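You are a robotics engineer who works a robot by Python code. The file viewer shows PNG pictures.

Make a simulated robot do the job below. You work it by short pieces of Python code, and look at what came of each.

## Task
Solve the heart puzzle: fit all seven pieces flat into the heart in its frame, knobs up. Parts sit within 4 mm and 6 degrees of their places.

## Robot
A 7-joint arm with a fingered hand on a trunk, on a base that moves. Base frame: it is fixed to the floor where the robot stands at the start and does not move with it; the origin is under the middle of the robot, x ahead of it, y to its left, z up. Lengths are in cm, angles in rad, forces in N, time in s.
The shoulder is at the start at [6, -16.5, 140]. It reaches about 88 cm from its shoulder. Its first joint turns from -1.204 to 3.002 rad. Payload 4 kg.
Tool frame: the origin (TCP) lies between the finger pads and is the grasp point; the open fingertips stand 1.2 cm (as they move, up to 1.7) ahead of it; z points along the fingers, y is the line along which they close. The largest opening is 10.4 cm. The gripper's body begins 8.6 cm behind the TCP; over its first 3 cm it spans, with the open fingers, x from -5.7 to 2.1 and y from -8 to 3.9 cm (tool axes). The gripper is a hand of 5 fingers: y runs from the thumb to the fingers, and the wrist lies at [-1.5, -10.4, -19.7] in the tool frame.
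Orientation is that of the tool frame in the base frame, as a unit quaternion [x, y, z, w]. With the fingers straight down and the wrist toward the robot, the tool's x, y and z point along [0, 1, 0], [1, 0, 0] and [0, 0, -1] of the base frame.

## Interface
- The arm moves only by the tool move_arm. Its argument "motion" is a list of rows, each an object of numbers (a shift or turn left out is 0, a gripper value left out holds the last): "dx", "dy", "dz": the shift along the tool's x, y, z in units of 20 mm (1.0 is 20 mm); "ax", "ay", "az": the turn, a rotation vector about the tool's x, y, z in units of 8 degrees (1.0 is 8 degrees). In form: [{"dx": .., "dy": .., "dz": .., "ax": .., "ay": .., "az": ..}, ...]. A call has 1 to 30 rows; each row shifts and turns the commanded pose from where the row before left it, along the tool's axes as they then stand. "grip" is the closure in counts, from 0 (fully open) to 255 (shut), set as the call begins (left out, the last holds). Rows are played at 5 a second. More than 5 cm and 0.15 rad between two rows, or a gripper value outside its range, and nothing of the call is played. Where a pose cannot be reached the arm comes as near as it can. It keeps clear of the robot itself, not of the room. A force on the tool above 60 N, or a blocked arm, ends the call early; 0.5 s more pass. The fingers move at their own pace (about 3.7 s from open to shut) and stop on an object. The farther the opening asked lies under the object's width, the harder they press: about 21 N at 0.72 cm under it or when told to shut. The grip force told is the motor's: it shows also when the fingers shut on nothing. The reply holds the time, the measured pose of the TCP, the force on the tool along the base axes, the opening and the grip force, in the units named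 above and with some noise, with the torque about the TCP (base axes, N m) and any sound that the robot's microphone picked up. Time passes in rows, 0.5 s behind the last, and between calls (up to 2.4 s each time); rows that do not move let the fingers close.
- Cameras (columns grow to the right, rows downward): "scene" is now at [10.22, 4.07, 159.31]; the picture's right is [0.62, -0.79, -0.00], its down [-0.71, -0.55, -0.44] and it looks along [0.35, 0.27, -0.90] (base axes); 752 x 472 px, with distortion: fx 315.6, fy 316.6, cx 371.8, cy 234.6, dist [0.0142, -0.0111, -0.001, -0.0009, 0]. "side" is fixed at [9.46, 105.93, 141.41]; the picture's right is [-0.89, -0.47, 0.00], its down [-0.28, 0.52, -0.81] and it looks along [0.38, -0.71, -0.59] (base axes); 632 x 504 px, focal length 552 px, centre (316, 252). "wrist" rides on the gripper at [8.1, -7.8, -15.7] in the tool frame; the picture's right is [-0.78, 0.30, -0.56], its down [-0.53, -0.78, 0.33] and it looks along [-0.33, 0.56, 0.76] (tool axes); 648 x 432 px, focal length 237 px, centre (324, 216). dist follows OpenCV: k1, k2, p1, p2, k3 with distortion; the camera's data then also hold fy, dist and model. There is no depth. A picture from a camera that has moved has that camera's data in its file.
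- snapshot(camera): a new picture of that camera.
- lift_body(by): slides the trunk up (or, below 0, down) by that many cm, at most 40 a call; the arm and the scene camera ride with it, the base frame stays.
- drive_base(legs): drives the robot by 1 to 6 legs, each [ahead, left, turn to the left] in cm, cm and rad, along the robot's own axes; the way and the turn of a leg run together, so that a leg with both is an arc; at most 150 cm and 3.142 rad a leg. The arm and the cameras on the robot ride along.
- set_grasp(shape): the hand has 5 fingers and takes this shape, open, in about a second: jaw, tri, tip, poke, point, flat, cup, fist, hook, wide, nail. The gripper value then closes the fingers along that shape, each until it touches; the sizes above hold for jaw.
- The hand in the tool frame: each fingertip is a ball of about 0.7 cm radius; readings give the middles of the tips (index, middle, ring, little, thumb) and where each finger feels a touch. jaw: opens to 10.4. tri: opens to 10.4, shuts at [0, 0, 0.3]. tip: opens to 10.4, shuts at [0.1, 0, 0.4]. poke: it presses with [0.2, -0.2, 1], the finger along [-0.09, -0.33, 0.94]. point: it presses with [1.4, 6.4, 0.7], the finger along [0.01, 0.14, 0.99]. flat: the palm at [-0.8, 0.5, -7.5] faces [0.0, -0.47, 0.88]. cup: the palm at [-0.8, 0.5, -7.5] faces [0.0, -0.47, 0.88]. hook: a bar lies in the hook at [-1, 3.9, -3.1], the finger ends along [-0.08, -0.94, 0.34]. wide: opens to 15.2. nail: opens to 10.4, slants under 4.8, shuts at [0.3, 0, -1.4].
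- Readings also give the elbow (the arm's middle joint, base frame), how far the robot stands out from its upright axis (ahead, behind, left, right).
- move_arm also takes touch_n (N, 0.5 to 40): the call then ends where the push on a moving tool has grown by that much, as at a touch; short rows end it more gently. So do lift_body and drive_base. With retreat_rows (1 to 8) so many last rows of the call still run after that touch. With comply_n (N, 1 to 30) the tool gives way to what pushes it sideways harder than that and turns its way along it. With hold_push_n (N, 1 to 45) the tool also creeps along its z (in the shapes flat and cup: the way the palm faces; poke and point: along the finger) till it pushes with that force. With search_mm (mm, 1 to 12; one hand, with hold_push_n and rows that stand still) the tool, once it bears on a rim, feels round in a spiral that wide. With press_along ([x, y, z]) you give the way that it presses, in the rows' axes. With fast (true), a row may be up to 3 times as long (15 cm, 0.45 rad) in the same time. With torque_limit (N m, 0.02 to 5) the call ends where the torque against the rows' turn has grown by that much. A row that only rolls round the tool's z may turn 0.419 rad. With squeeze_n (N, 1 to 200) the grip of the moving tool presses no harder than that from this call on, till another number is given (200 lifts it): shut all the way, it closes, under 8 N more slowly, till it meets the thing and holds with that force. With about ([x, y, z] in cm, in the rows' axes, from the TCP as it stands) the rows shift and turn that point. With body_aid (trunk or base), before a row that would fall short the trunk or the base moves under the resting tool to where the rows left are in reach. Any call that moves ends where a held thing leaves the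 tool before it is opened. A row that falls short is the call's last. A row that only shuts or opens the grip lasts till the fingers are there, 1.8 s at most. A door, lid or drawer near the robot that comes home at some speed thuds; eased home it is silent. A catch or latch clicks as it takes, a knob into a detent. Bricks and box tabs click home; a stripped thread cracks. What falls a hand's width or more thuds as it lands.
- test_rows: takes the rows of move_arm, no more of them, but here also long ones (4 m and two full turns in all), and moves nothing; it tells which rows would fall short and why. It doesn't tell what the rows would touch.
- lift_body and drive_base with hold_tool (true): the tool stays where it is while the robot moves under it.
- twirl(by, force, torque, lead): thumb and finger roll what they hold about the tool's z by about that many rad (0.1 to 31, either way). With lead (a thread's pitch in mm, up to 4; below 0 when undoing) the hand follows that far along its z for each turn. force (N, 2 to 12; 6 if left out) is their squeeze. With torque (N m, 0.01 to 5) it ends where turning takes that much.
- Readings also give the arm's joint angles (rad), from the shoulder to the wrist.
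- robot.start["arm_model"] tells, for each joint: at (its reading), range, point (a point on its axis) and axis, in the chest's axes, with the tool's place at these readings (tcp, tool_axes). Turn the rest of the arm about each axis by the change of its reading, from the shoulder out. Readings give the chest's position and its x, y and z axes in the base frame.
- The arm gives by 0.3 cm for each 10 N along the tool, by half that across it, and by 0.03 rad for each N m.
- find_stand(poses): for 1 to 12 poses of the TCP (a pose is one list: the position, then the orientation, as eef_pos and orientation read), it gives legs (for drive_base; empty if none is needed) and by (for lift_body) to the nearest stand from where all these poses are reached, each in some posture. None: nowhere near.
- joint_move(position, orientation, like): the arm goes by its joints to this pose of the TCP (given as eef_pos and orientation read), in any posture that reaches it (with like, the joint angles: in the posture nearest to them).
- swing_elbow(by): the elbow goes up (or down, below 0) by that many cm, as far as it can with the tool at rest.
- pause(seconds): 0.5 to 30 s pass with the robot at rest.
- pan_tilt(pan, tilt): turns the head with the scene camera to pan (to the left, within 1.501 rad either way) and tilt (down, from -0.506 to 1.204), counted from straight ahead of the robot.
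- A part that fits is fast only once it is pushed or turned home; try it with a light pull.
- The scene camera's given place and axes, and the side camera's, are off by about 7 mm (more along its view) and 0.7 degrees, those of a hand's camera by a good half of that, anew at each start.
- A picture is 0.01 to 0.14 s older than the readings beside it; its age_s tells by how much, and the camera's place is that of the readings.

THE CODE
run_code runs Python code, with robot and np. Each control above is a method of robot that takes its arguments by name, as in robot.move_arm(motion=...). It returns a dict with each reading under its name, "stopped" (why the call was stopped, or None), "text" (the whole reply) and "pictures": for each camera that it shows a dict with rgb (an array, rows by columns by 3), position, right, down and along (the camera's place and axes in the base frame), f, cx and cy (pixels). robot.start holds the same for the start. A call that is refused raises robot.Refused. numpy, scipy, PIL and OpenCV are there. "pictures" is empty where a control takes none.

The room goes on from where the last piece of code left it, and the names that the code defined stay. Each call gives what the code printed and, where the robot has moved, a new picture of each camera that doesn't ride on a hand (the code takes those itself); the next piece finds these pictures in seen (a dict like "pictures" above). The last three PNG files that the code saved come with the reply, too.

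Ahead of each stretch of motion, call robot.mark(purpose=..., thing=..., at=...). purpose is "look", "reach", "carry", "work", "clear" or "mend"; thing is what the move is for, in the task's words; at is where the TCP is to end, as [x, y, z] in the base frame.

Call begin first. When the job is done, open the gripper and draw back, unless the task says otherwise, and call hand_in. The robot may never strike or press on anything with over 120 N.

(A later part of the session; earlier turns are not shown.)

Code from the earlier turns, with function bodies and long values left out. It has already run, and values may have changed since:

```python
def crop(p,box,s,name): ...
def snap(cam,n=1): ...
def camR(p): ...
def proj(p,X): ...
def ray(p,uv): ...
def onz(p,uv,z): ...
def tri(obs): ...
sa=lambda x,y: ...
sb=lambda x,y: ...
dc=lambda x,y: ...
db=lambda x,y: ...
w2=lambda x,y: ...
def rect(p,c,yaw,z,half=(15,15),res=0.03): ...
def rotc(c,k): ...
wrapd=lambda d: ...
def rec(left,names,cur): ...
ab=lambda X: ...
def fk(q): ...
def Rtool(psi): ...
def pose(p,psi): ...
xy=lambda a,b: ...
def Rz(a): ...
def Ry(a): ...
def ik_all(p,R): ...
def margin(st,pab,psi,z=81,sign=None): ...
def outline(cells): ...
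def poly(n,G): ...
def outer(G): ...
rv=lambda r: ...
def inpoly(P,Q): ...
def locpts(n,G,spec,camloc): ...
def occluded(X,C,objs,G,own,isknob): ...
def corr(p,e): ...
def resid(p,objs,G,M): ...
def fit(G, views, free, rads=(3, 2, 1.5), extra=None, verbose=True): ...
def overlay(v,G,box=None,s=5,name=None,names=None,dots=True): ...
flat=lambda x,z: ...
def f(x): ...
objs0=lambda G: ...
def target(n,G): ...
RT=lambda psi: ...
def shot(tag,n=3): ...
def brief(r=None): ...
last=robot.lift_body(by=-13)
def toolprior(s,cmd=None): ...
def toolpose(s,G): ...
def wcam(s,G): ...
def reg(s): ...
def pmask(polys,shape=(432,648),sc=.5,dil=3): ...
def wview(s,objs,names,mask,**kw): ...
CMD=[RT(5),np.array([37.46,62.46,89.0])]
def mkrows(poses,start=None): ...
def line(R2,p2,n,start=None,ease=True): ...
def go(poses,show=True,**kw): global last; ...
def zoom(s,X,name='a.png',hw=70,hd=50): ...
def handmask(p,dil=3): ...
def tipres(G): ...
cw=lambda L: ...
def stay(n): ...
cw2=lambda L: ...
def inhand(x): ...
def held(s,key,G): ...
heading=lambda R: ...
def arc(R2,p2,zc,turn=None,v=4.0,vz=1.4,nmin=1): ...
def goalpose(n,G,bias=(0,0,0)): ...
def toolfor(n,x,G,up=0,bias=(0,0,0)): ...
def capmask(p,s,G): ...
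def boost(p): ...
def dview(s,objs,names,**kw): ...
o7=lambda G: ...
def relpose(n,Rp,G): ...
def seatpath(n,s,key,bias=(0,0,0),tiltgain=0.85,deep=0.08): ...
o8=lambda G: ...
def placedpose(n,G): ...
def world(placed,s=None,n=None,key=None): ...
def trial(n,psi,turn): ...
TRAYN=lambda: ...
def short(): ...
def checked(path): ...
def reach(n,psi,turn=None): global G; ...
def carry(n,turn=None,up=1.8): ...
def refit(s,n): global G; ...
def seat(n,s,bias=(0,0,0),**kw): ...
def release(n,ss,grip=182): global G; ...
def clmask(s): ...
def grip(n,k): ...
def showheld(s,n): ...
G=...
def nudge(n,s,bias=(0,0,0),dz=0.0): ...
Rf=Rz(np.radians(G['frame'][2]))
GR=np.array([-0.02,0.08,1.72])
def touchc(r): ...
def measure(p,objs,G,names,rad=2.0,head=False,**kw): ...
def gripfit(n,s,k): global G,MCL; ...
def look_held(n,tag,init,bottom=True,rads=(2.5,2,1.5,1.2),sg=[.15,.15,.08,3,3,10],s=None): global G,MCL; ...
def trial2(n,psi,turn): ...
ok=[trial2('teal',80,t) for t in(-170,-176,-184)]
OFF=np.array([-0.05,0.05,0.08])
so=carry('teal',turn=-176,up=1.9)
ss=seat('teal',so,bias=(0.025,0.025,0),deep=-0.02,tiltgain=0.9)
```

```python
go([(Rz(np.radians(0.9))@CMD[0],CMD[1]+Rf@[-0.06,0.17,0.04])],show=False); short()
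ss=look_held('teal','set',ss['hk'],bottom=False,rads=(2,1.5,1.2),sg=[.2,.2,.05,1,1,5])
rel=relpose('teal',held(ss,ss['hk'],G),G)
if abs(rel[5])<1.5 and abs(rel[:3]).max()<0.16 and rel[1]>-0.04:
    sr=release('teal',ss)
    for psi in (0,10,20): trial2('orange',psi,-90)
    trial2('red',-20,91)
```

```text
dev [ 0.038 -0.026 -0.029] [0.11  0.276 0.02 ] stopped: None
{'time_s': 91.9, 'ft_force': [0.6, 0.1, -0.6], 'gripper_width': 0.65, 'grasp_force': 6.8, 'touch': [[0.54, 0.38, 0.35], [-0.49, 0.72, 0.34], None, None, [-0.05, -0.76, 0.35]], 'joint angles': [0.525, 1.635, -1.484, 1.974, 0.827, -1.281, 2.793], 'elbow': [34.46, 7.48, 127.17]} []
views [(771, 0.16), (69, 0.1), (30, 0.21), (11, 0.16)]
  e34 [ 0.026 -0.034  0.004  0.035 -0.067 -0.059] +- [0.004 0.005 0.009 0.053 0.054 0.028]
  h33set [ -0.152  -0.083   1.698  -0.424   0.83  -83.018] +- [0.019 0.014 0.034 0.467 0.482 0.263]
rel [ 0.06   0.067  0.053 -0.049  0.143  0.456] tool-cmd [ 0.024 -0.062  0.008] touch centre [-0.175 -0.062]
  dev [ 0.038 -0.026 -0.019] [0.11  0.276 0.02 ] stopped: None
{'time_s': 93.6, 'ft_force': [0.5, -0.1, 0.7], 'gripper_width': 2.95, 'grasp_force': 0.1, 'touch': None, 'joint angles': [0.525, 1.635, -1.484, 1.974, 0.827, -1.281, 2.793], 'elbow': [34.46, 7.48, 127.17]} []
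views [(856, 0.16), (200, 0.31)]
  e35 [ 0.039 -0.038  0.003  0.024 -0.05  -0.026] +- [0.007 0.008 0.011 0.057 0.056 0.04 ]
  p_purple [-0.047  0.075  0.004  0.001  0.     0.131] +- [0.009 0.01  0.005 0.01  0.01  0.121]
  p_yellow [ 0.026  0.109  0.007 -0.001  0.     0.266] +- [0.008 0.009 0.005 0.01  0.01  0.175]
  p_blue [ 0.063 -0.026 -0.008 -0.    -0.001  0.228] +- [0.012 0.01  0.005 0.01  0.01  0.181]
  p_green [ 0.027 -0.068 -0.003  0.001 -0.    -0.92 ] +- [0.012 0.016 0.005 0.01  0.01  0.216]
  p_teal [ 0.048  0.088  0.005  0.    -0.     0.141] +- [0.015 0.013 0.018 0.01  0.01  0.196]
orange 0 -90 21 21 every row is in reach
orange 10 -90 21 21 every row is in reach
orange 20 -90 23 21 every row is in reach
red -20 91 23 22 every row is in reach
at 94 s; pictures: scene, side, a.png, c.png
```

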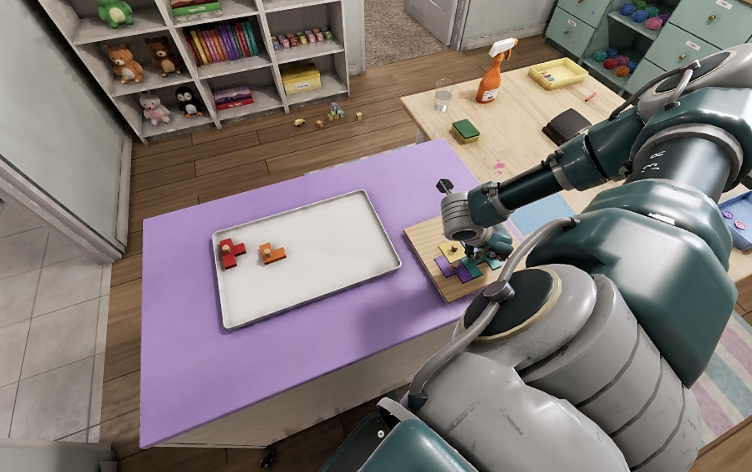

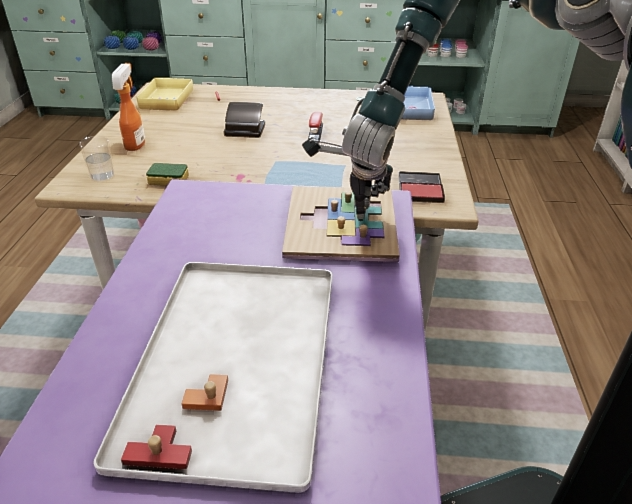

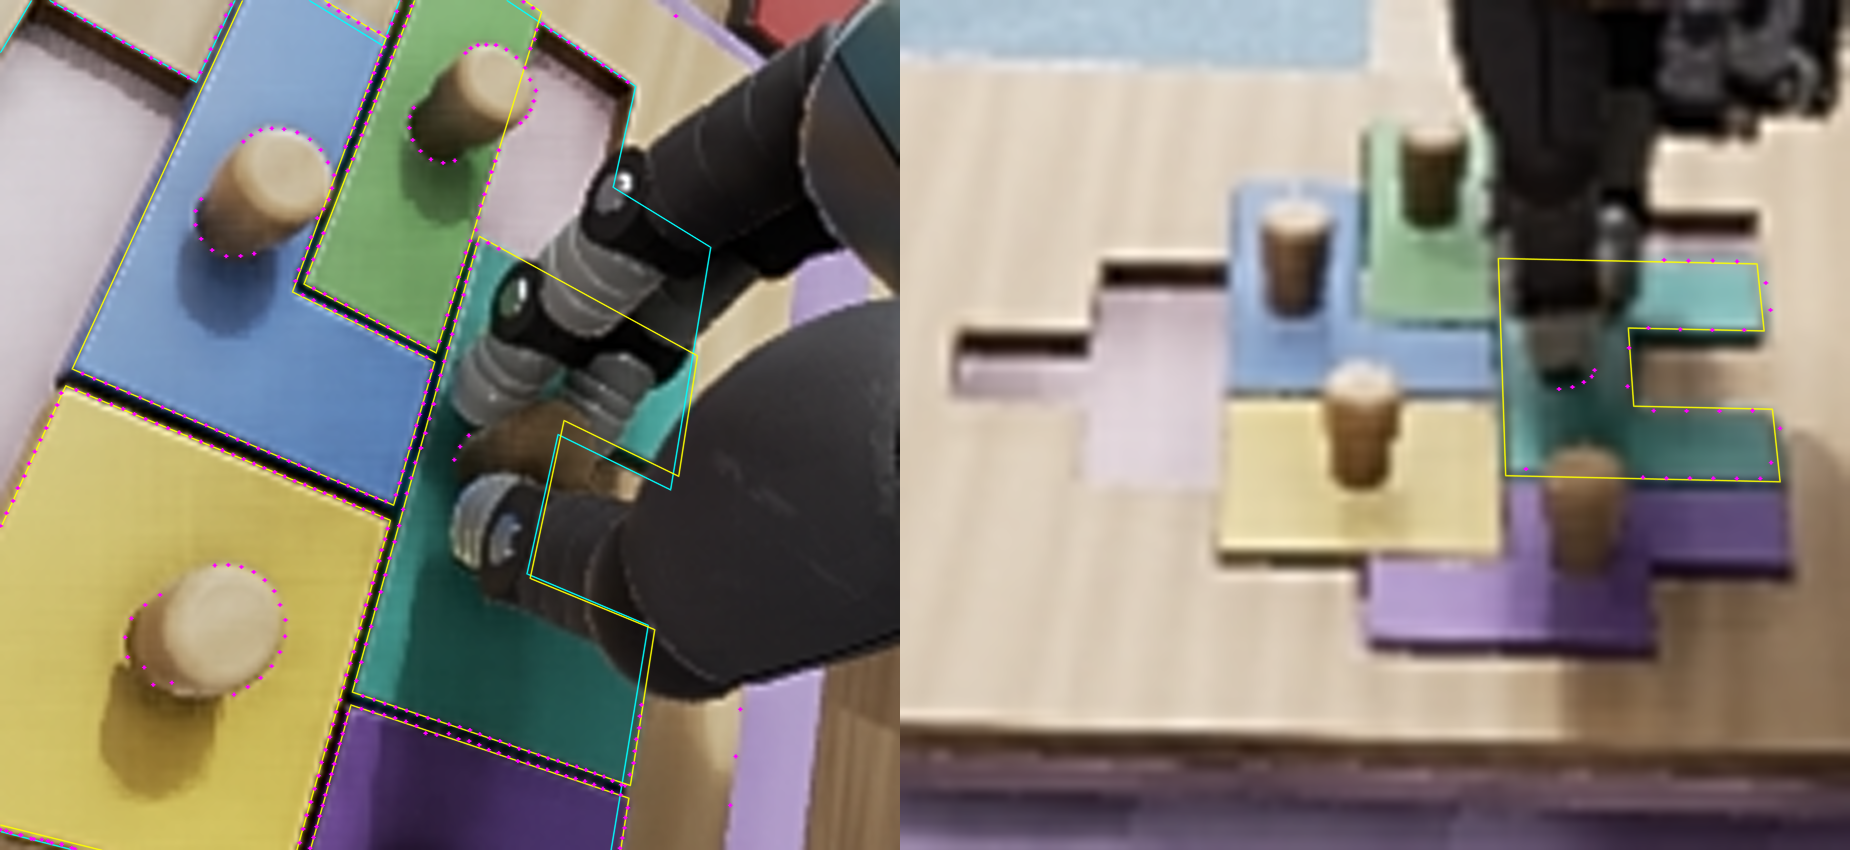

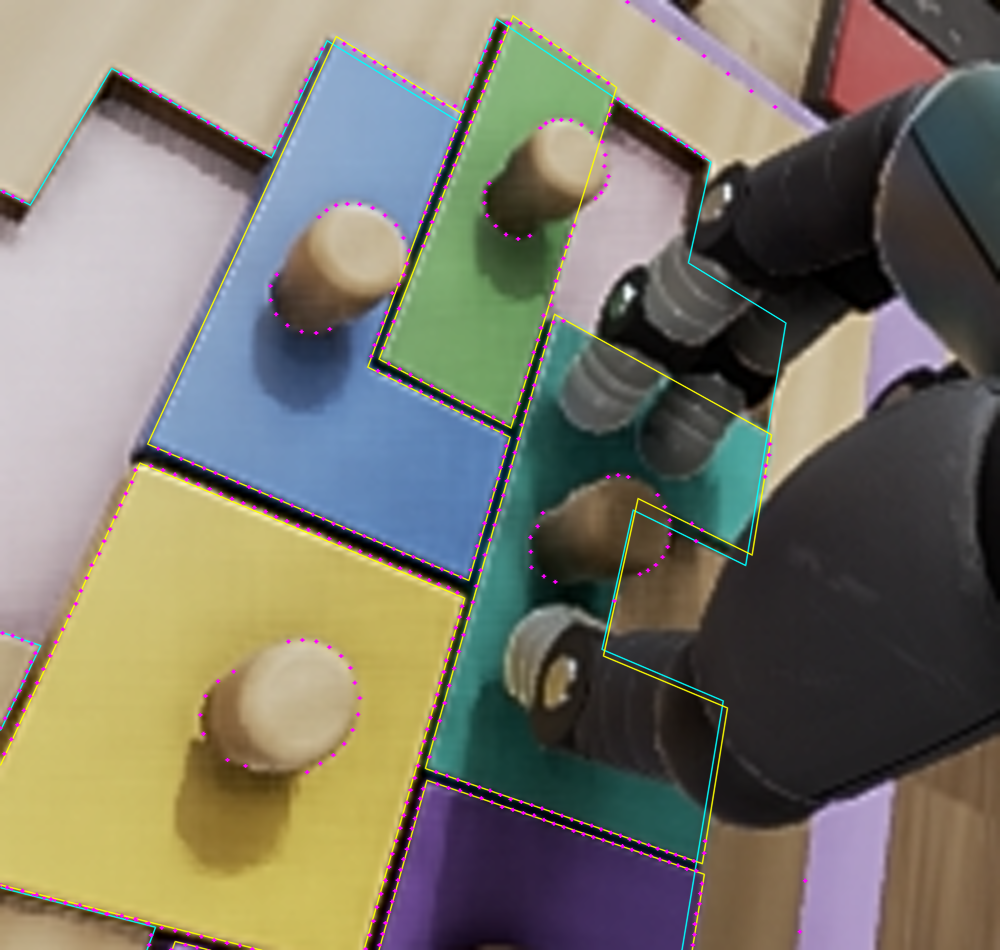

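```python
ok=[trial2('orange',-14,t) for t in(-83,-90,-98)]
OFF=np.array([0.04,0.03,0.02]); GR=np.array([0.03,0.1,1.72])
if all(ok):
    s,k=reach('orange',-14)
    if not last['stopped'] and np.abs(k-GR).max()<0.25: s=grip('orange',k)
```

```text
orange -14 -83 21 21 every row is in reach
orange -14 -90 21 21 every row is in reach
orange -14 -98 21 21 every row is in reach
  dev [-0.122 -0.211  0.031] [-0.015  0.161  0.073] stopped: None
{'time_s': 98.4, 'ft_force': [-0.1, 0.6, -0.7], 'gripper_width': 2.96, 'grasp_force': 0.0, 'touch': None, 'joint angles': [0.939, 0.668, -1.464, 1.595, 0.398, -1.372, 1.756], 'elbow': [39.51, 34.05, 110.73]} []
views [(263, 0.17)]
  e36 [ 0.028  0.026 -0.028  0.076 -0.088 -0.035] +- [0.016 0.008 0.023 0.115 0.126 0.079]
knob in tool [0.14 0.18 1.7 ] tool-cmd [-0.018 -0.095  0.   ]
  dev [-0.092 -0.211  0.061] [-0.    -0.     0.073] stopped: None
{'time_s': 100.1, 'ft_force': [-0.2, 0.5, 0.3], 'gripper_width': 0.67, 'grasp_force': 7.8, 'touch': [[0.61, 0.7, 0.47], [-0.48, 0.62, 0.36], None, None, [0.04, -0.75, 0.26]], 'joint angles': [0.939, 0.668, -1.464, 1.597, 0.398, -1.372, 1.756], 'elbow': [39.51, 34.05, 110.73]} []
touch centre [ 0.07 -0.01]
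views [(79, 0.16), (12, 0.22)]
  hg_orange [ 0.069  0.007  1.745 -0.891 -1.459 15.956] +- [0.019 0.022 0.042 0.587 0.726 0.454]
at 100 s; pictures: scene, side, a.png, b.png
```

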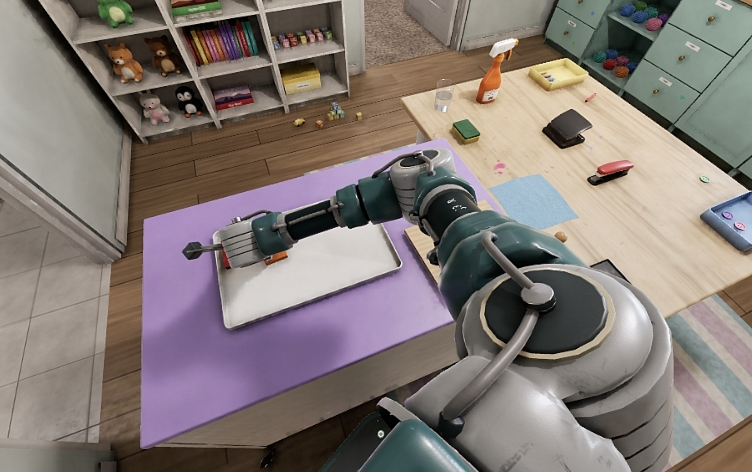

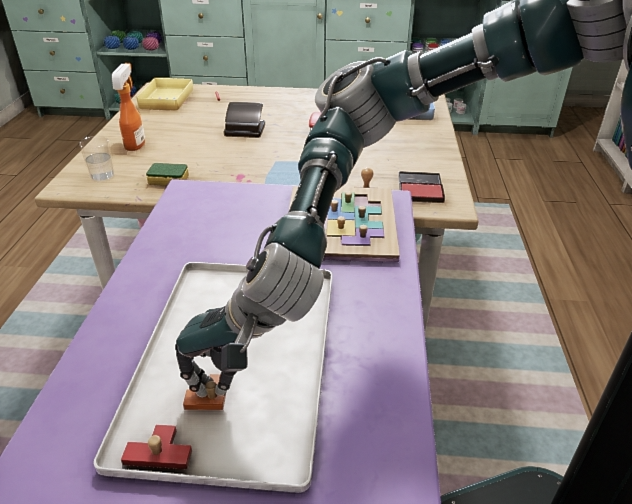

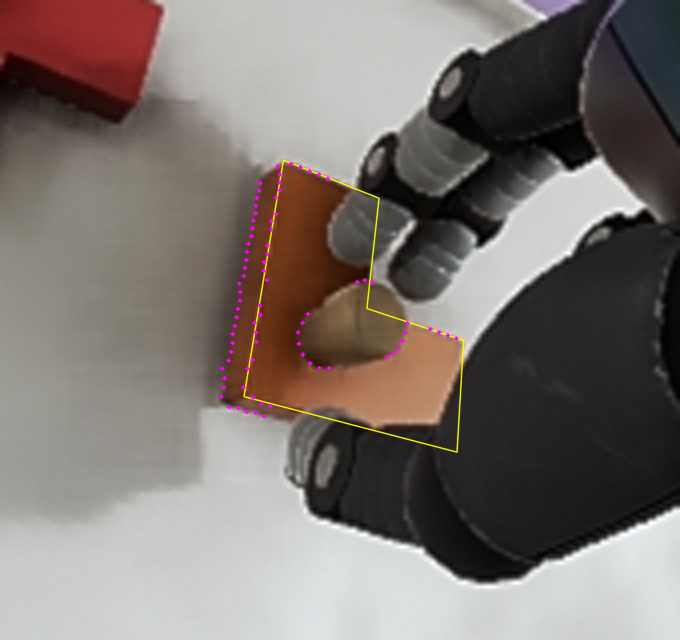

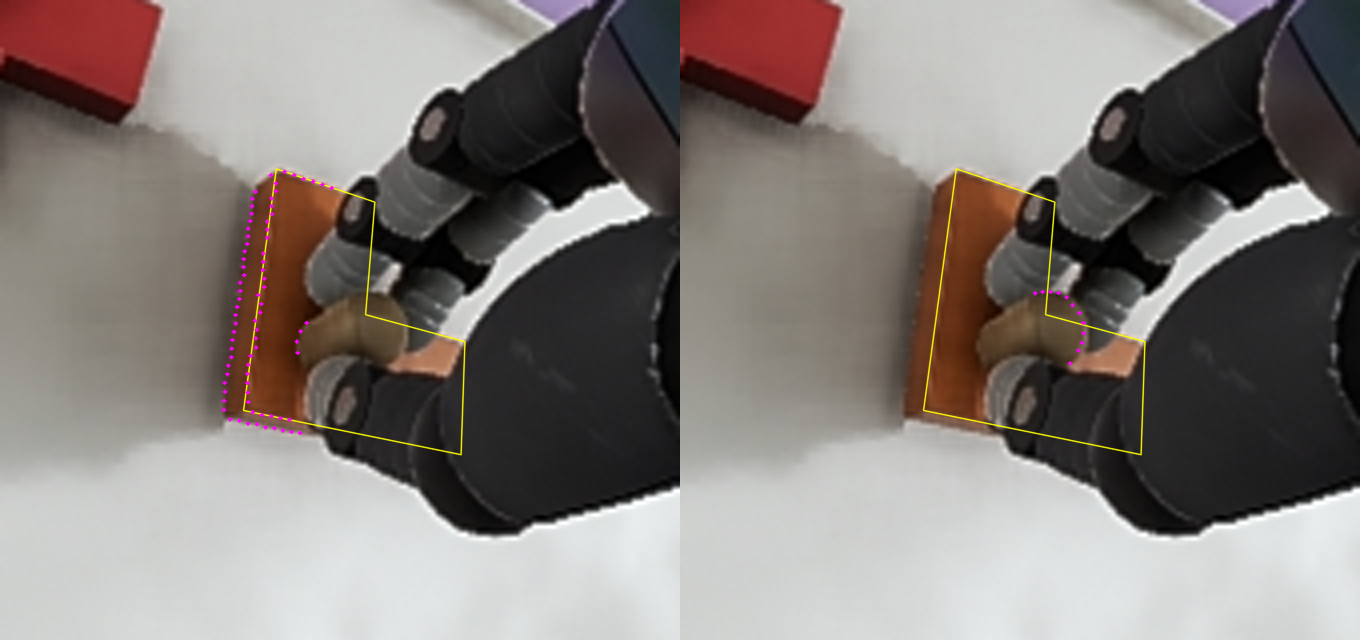

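```python
OFFP=np.array([-0.06,-0.06,0.03])
so=carry('orange',up=1.7)
refit(so,'orange'); showheld(so,'orange')
```

```text
dev [-0.13   0.081 -0.098] [0.177 0.134 0.107] stopped: None
{'time_s': 104.6, 'ft_force': [0.4, -0.5, -0.3], 'gripper_width': 0.67, 'grasp_force': 9.9, 'touch': [[0.64, 0.62, 0.41], [-0.54, 0.51, 0.42], None, None, [-0.03, -0.76, 0.33]], 'joint angles': [0.564, 1.738, -1.541, 1.892, 0.944, -1.169, 2.775], 'elbow': [32.92, 6.14, 130.05]} []
views [(599, 0.17), (76, 0.12), (30, 0.13), (10, 0.36)]
  e38 [-0.028 -0.084  0.022  0.003 -0.066 -0.003] +- [0.007 0.007 0.011 0.074 0.058 0.03 ]
  h37over [ 0.073 -0.007  1.733  1.947 -0.127 15.059] +- [0.017 0.024 0.036 0.639 0.64  0.426]
rel [-0.078  0.028  1.703  2.317 -1.187 -0.706] tool-cmd [-0.142 -0.086  0.016] touch centre [ 0.062 -0.044]
views [(601, 0.14), (75, 0.12), (30, 0.13), (10, 0.46)]
  e38 [-0.026 -0.084  0.009  0.003 -0.081  0.018] +- [0.009 0.01  0.013 0.082 0.064 0.042]
  h37over [ 0.081 -0.012  1.718  2.21  -0.049 14.952] +- [0.018 0.025 0.038 0.634 0.648 0.424]
  p_purple [-0.039  0.067  0.004  0.001  0.     0.229] +- [0.016 0.012 0.005 0.01  0.01  0.254]
  p_yellow [ 0.02   0.108  0.007 -0.001  0.     0.371] +- [0.012 0.019 0.005 0.01  0.01  0.381]
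  p_blue [ 0.066 -0.02  -0.007 -0.    -0.001  0.299] +- [0.01  0.01  0.005 0.01  0.01  0.153]
  p_green [ 0.037 -0.038 -0.003  0.001 -0.    -0.816] +- [0.011 0.016 0.005 0.01  0.01  0.189]
  p_teal [0.054 0.083 0.006 0.001 0.    0.019] +- [0.011 0.011 0.005 0.01  0.01  0.157]
rel [-0.068  0.031  1.706  2.544 -1.344 -0.79 ]
at 105 s; pictures: scene, side, a.png
```

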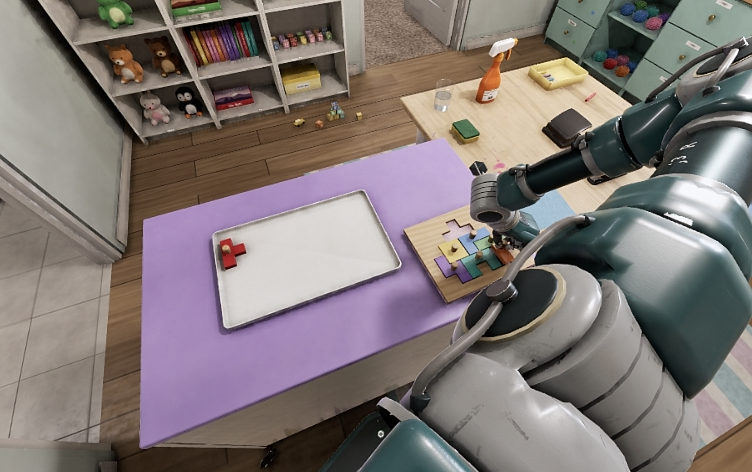

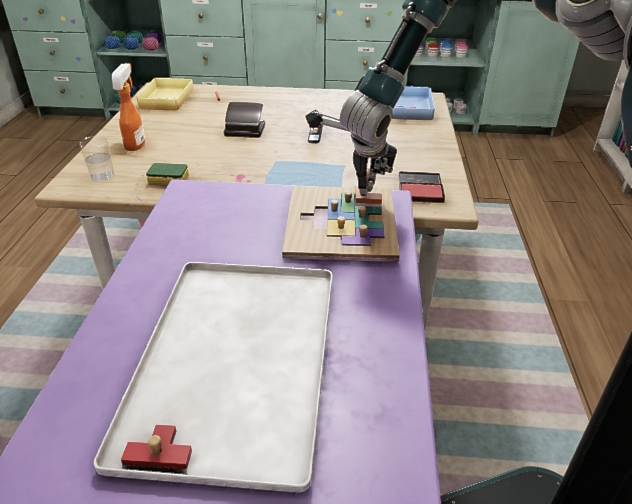

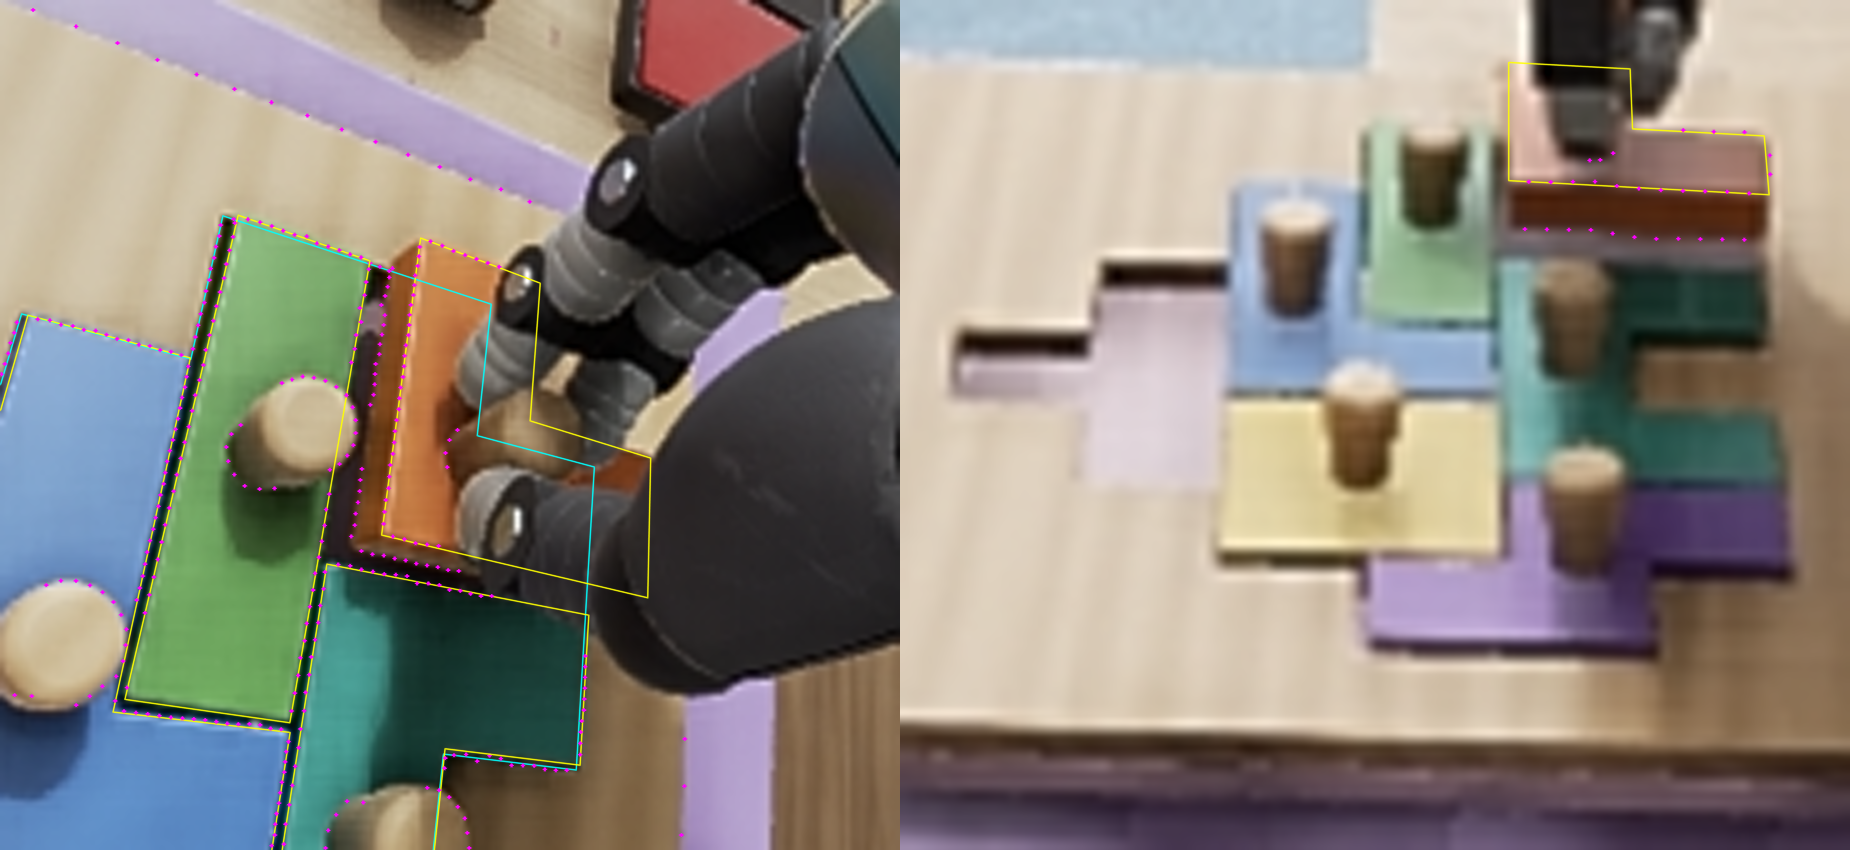

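```python
ss=seat('orange',so,bias=(0.0,0.07,0),deep=0.0,tiltgain=0.8)
rel=relpose('orange',held(ss,ss['hk'],G),G)
if not last['stopped'] and abs(rel[5])<3 and abs(rel[:2]).max()<0.25 and abs(rel[2])<0.12:
    sr=release('orange',ss,grip=186)
    for psi in (-25,-15,-5): trial2('red',psi,91)
```

```text
dev [ 0.081  0.169 -0.022] [ 0.168  0.059 -0.117] stopped: None
{'time_s': 106.8, 'ft_force': [-0.3, -0.6, 0.3], 'gripper_width': 0.72, 'grasp_force': 9.7, 'touch': [[0.62, 0.68, 0.35], [-0.55, 0.51, 0.22], None, None, [-0.05, -0.7, 0.29]], 'joint angles': [0.552, 1.67, -1.543, 1.847, 0.915, -1.21, 2.798], 'elbow': [34.17, 7.07, 128.42]} []
views [(658, 0.16), (30, 0.1), (14, 0.25), (11, 0.5)]
  e39 [-0.005 -0.154 -0.006 -0.008 -0.03   0.021] +- [0.005 0.004 0.009 0.066 0.052 0.028]
  h38seat [ 0.023  0.002  1.718  2.144 -0.99  13.861] +- [0.036 0.043 0.067 0.827 1.119 0.565]
rel [ 0.117  0.077  0.015  0.71   0.613 -1.422] tool-cmd [ 0.017 -0.008  0.019] touch centre [ 0.073 -0.001]
  dev [ 0.091  0.189 -0.022] [ 0.387  0.192 -0.118] stopped: None
{'time_s': 108.5, 'ft_force': [0.3, -0.8, -0.3], 'gripper_width': 2.97, 'grasp_force': 0.0, 'touch': None, 'joint angles': [0.552, 1.67, -1.543, 1.847, 0.915, -1.21, 2.796], 'elbow': [34.17, 7.07, 128.42]} []
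views [(717, 0.15), (240, 0.33)]
  e40 [-0.014 -0.148 -0.019 -0.009 -0.072 -0.032] +- [0.007 0.006 0.011 0.075 0.059 0.037]
  p_purple [-0.045 -0.028  0.002  0.001  0.     0.405] +- [0.016 0.014 0.005 0.01  0.01  0.298]
  p_yellow [ 0.023  0.065  0.008 -0.     0.001  0.328] +- [0.01  0.017 0.005 0.01  0.01  0.305]
  p_blue [ 0.05  -0.012 -0.006 -0.    -0.001  0.231] +- [0.007 0.008 0.005 0.01  0.01  0.121]
  p_green [ 0.035 -0.022 -0.003  0.001 -0.    -0.872] +- [0.011 0.015 0.005 0.01  0.01  0.221]
  p_teal [0.052 0.089 0.007 0.001 0.    0.014] +- [0.01  0.011 0.005 0.01  0.01  0.171]
  p_orange [ 0.138  0.097  0.     0.     0.    -1.096] +- [0.019 0.019 0.019 0.01  0.01  0.356]
red -25 91 24 22 every row is in reach
red -15 91 24 22 every row is in reach
red -5 91 24 22 every row is in reach
at 108 s; pictures: scene, side, a.png, c.png
```

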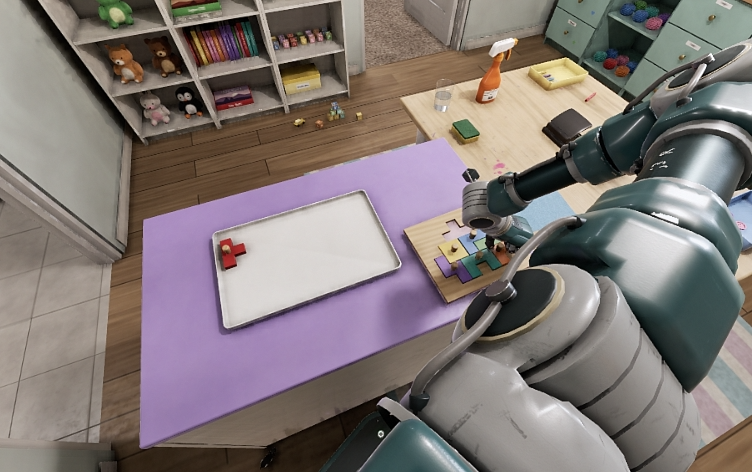

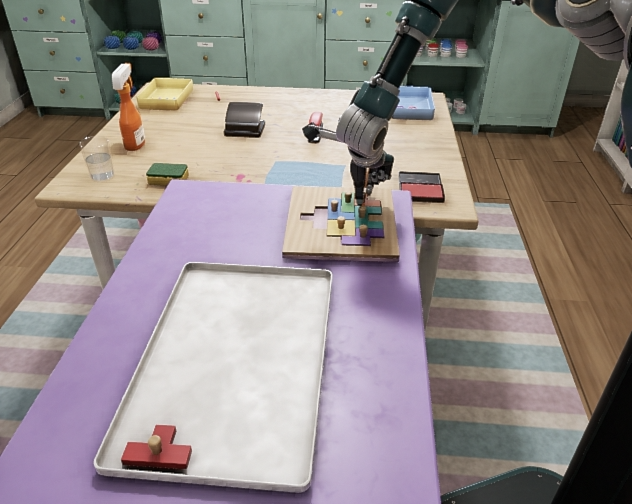

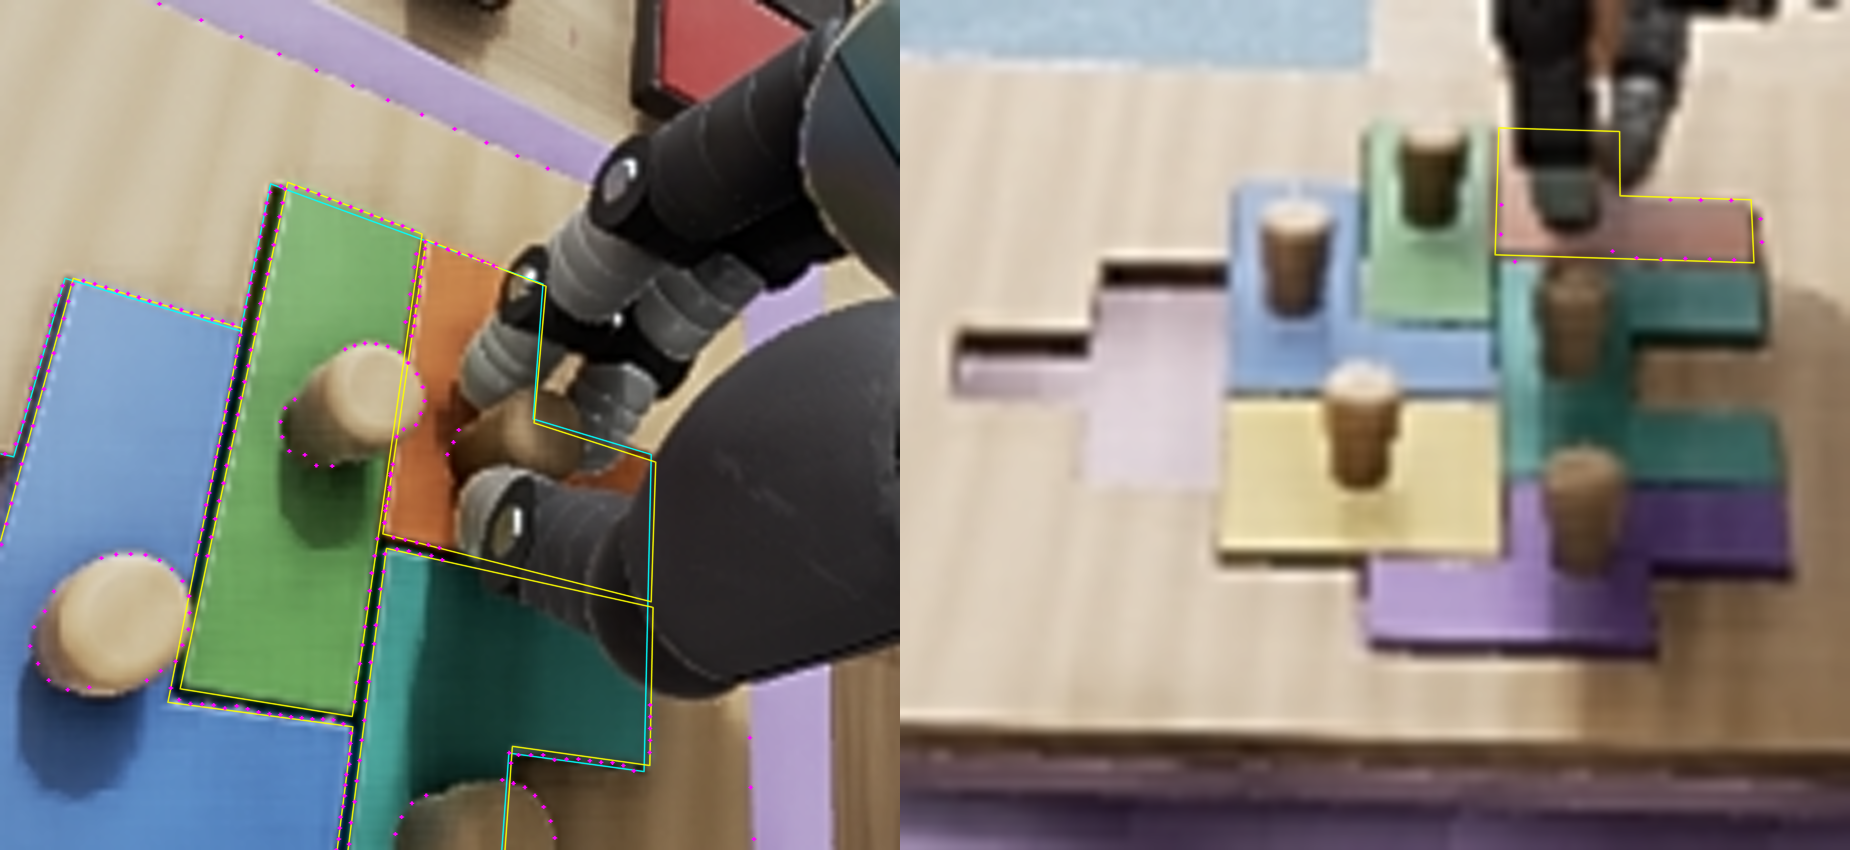

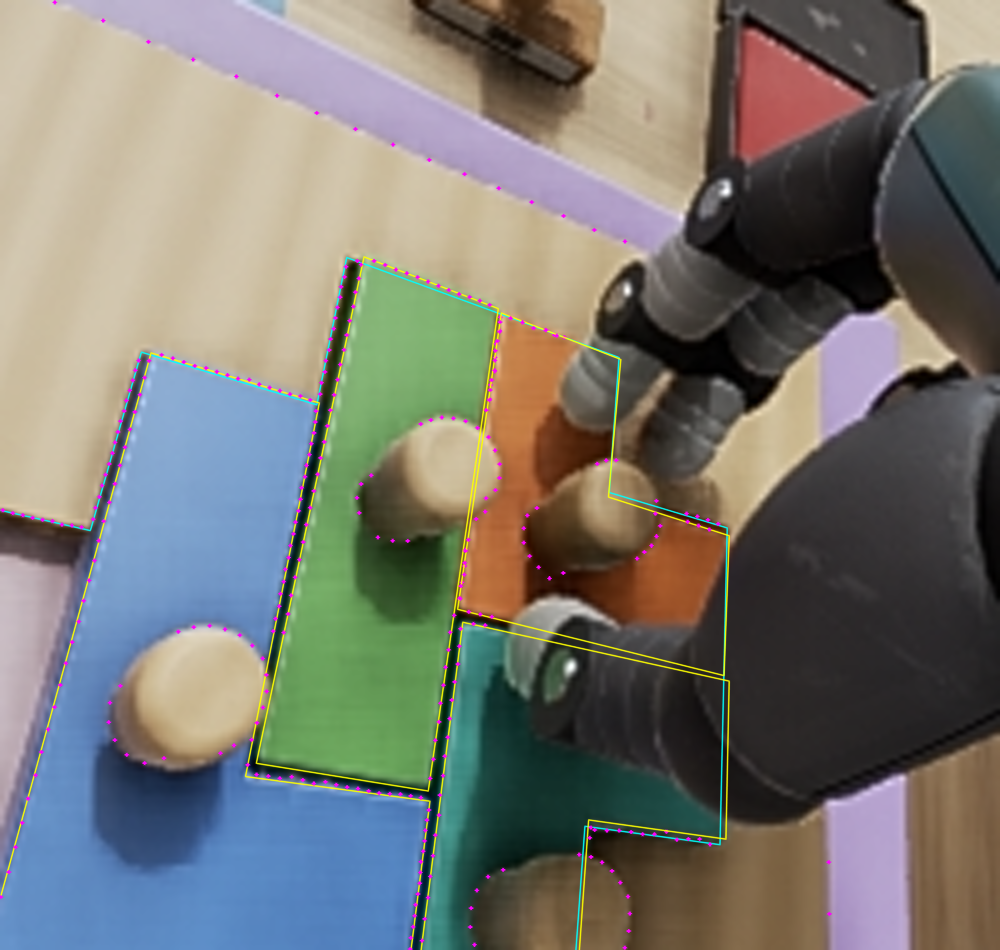

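```python
G['p_purple'][:2]=[-0.04,0.075]
OFF=np.array([0.0,-0.08,0.0])
s,k=reach('red',-12)
if not last['stopped'] and np.abs(k-GR).max()<0.25: s=grip('red',k)
```

```text
dev [-0.18   0.081  0.111] [ 0.072  0.09  -0.048] stopped: None
{'time_s': 114.3, 'ft_force': [0.7, 0.6, -0.4], 'gripper_width': 2.97, 'grasp_force': 0.1, 'touch': None, 'joint angles': [1.04, 0.384, -1.48, 1.199, 0.471, -1.272, 1.642], 'elbow': [36.98, 43.61, 111.02]} []
views [(87, 0.22)]
  e41 [ 0.015  0.039  0.018 -0.011 -0.014 -0.044] +- [0.054 0.024 0.085 0.146 0.144 0.125]
knob in tool [-0.184  0.165  1.873] tool-cmd [-0.108  0.112  0.154]
  dev [-0.17   0.071  0.111] [ 0.072  0.09  -0.048] stopped: None
{'time_s': 116.4, 'ft_force': [-0.1, 0.3, -0.2], 'gripper_width': 0.82, 'grasp_force': 7.8, 'touch': [[0.4, 0.5, 0.35], [-0.56, 0.82, 0.47], None, None, [-0.09, -0.58, 0.38]], 'joint angles': [1.04, 0.384, -1.48, 1.199, 0.471, -1.274, 1.642], 'elbow': [36.98, 43.61, 111.02]} []
touch centre [-0.304  0.057]
views [(96, 0.22), (9, 0.45)]
  hg_red [-0.361  0.125  1.861  1.908  0.995  9.493] +- [0.02  0.017 0.041 0.622 0.745 0.36 ]
at 116 s; pictures: scene, side, a.png, b.png
```

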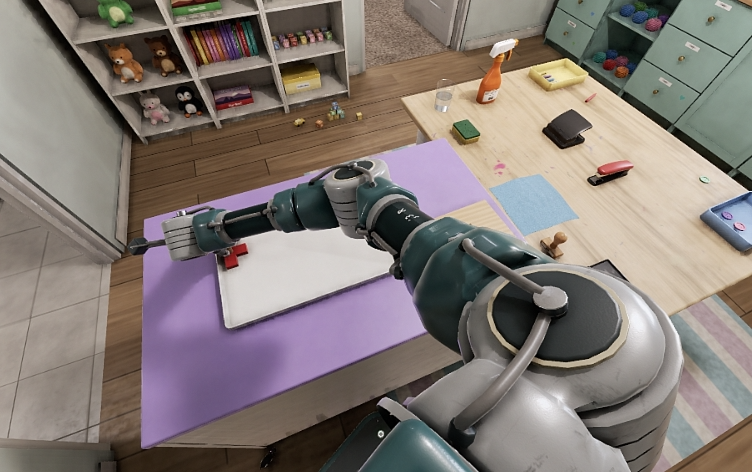

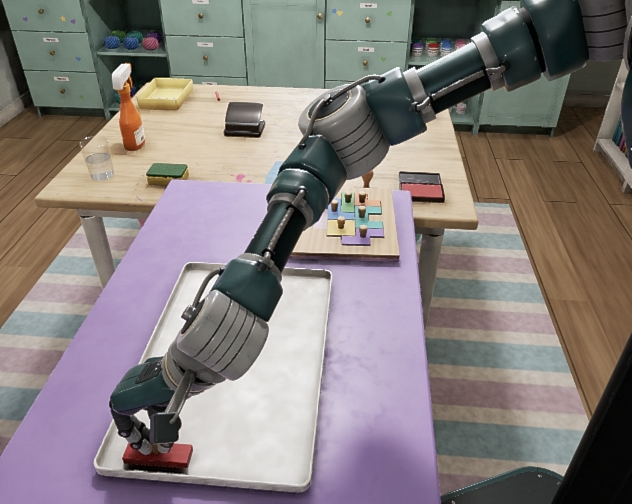

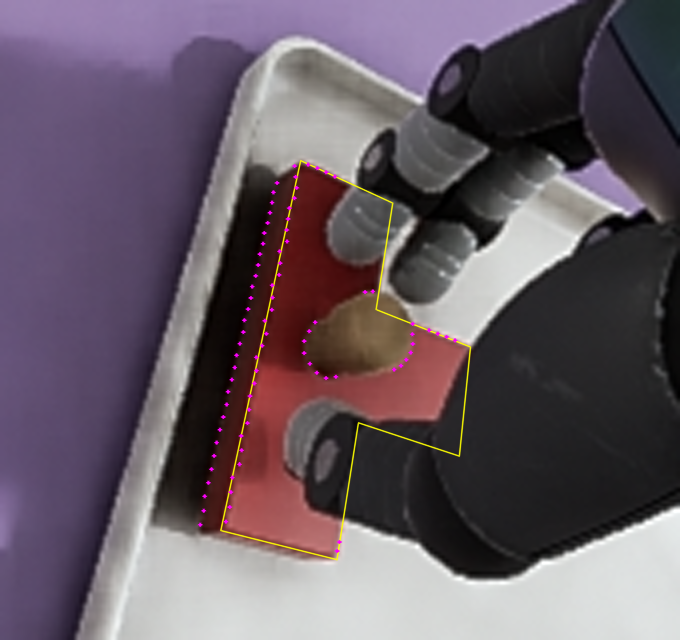

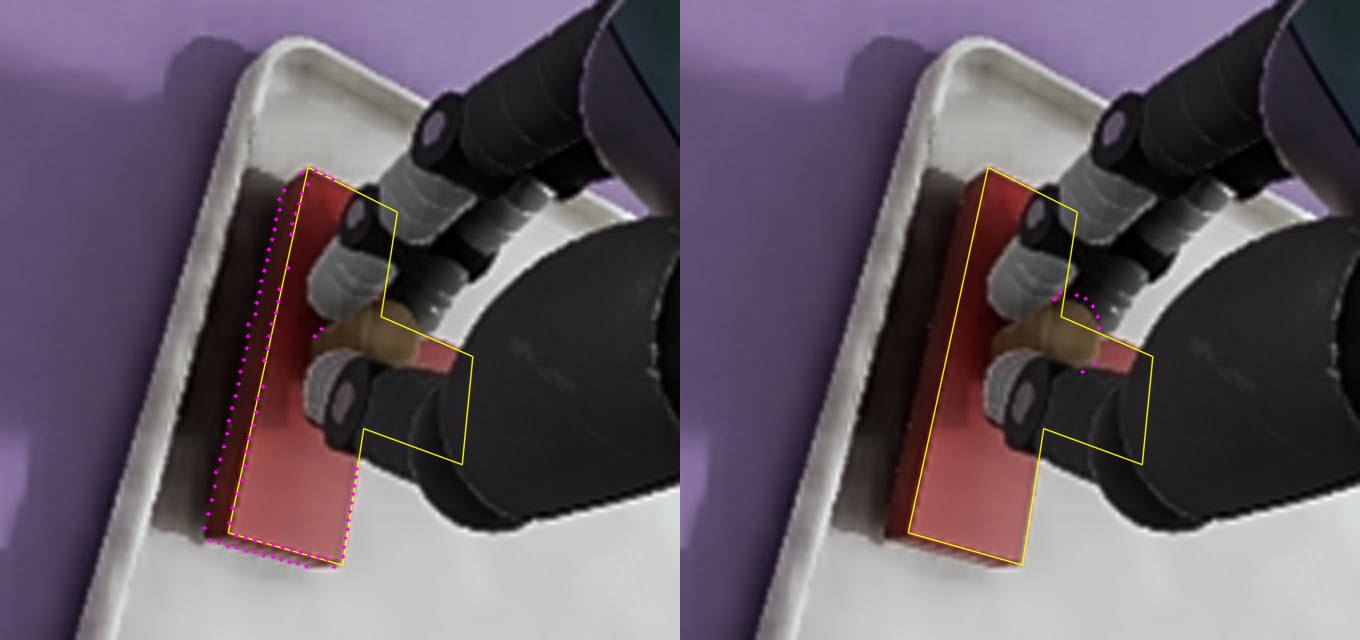

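```python
OFFP=np.array([-0.1,0.03,0.05])
so=carry('red',up=1.8)
refit(so,'red'); showheld(so,'red')
```

```text
dev [ 0.15  -0.05   0.007] [0.228 0.168 0.099] stopped: None
{'time_s': 121.5, 'ft_force': [0.6, -0.4, 0.0], 'gripper_width': 0.82, 'grasp_force': 7.3, 'touch': [[0.32, 0.45, 0.42], [-0.79, 0.95, 0.37], None, None, [-0.25, -0.69, 0.34]], 'joint angles': [1.115, 1.635, -2.018, 1.236, 2.84, -0.974, -2.192], 'elbow': [33.93, 7.04, 126.42]} []
views [(1017, 0.19), (90, 0.21), (29, 0.34), (5, 0.31)]
  e43 [-0.13   0.023 -0.074  0.004  0.022 -0.039] +- [0.005 0.005 0.011 0.052 0.062 0.025]
  h42over [-0.406  0.073  1.738  4.239  0.47   7.719] +- [0.02  0.018 0.037 0.667 0.7   0.362]
rel [ 0.068 -0.1    1.681 -2.963  0.579 -1.674] tool-cmd [-0.047 -0.001 -0.08 ] touch centre [-0.451  0.083]
views [(997, 0.15), (90, 0.2), (28, 0.23), (4, 0.13)]
  e43 [-0.129  0.004 -0.044  0.015 -0.006  0.021] +- [0.008 0.008 0.013 0.059 0.064 0.038]
  h42over [-0.391  0.07   1.711  4.47   0.877  7.637] +- [0.02  0.019 0.037 0.635 0.697 0.352]
  p_purple [-0.042  0.068  0.002  0.     0.     0.411] +- [0.012 0.012 0.005 0.01  0.01  0.187]
  p_yellow [ 0.018  0.069  0.008 -0.     0.001  0.397] +- [0.014 0.011 0.005 0.01  0.01  0.274]
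  p_blue [ 0.059 -0.018 -0.006  0.    -0.001  0.384] +- [0.012 0.012 0.005 0.01  0.01  0.192]
  p_green [ 0.03  -0.057 -0.003  0.001 -0.    -0.998] +- [0.011 0.008 0.005 0.01  0.01  0.19 ]
  p_teal [0.034 0.061 0.006 0.001 0.    0.035] +- [0.007 0.008 0.005 0.01  0.01  0.107]
  p_orange [ 0.142  0.064  0.001 -0.     0.    -1.163] +- [0.007 0.007 0.005 0.01  0.01  0.132]
rel [ 0.046 -0.119  1.738 -3.133  0.981 -1.693]
at 121 s; pictures: scene, side, a.png
```

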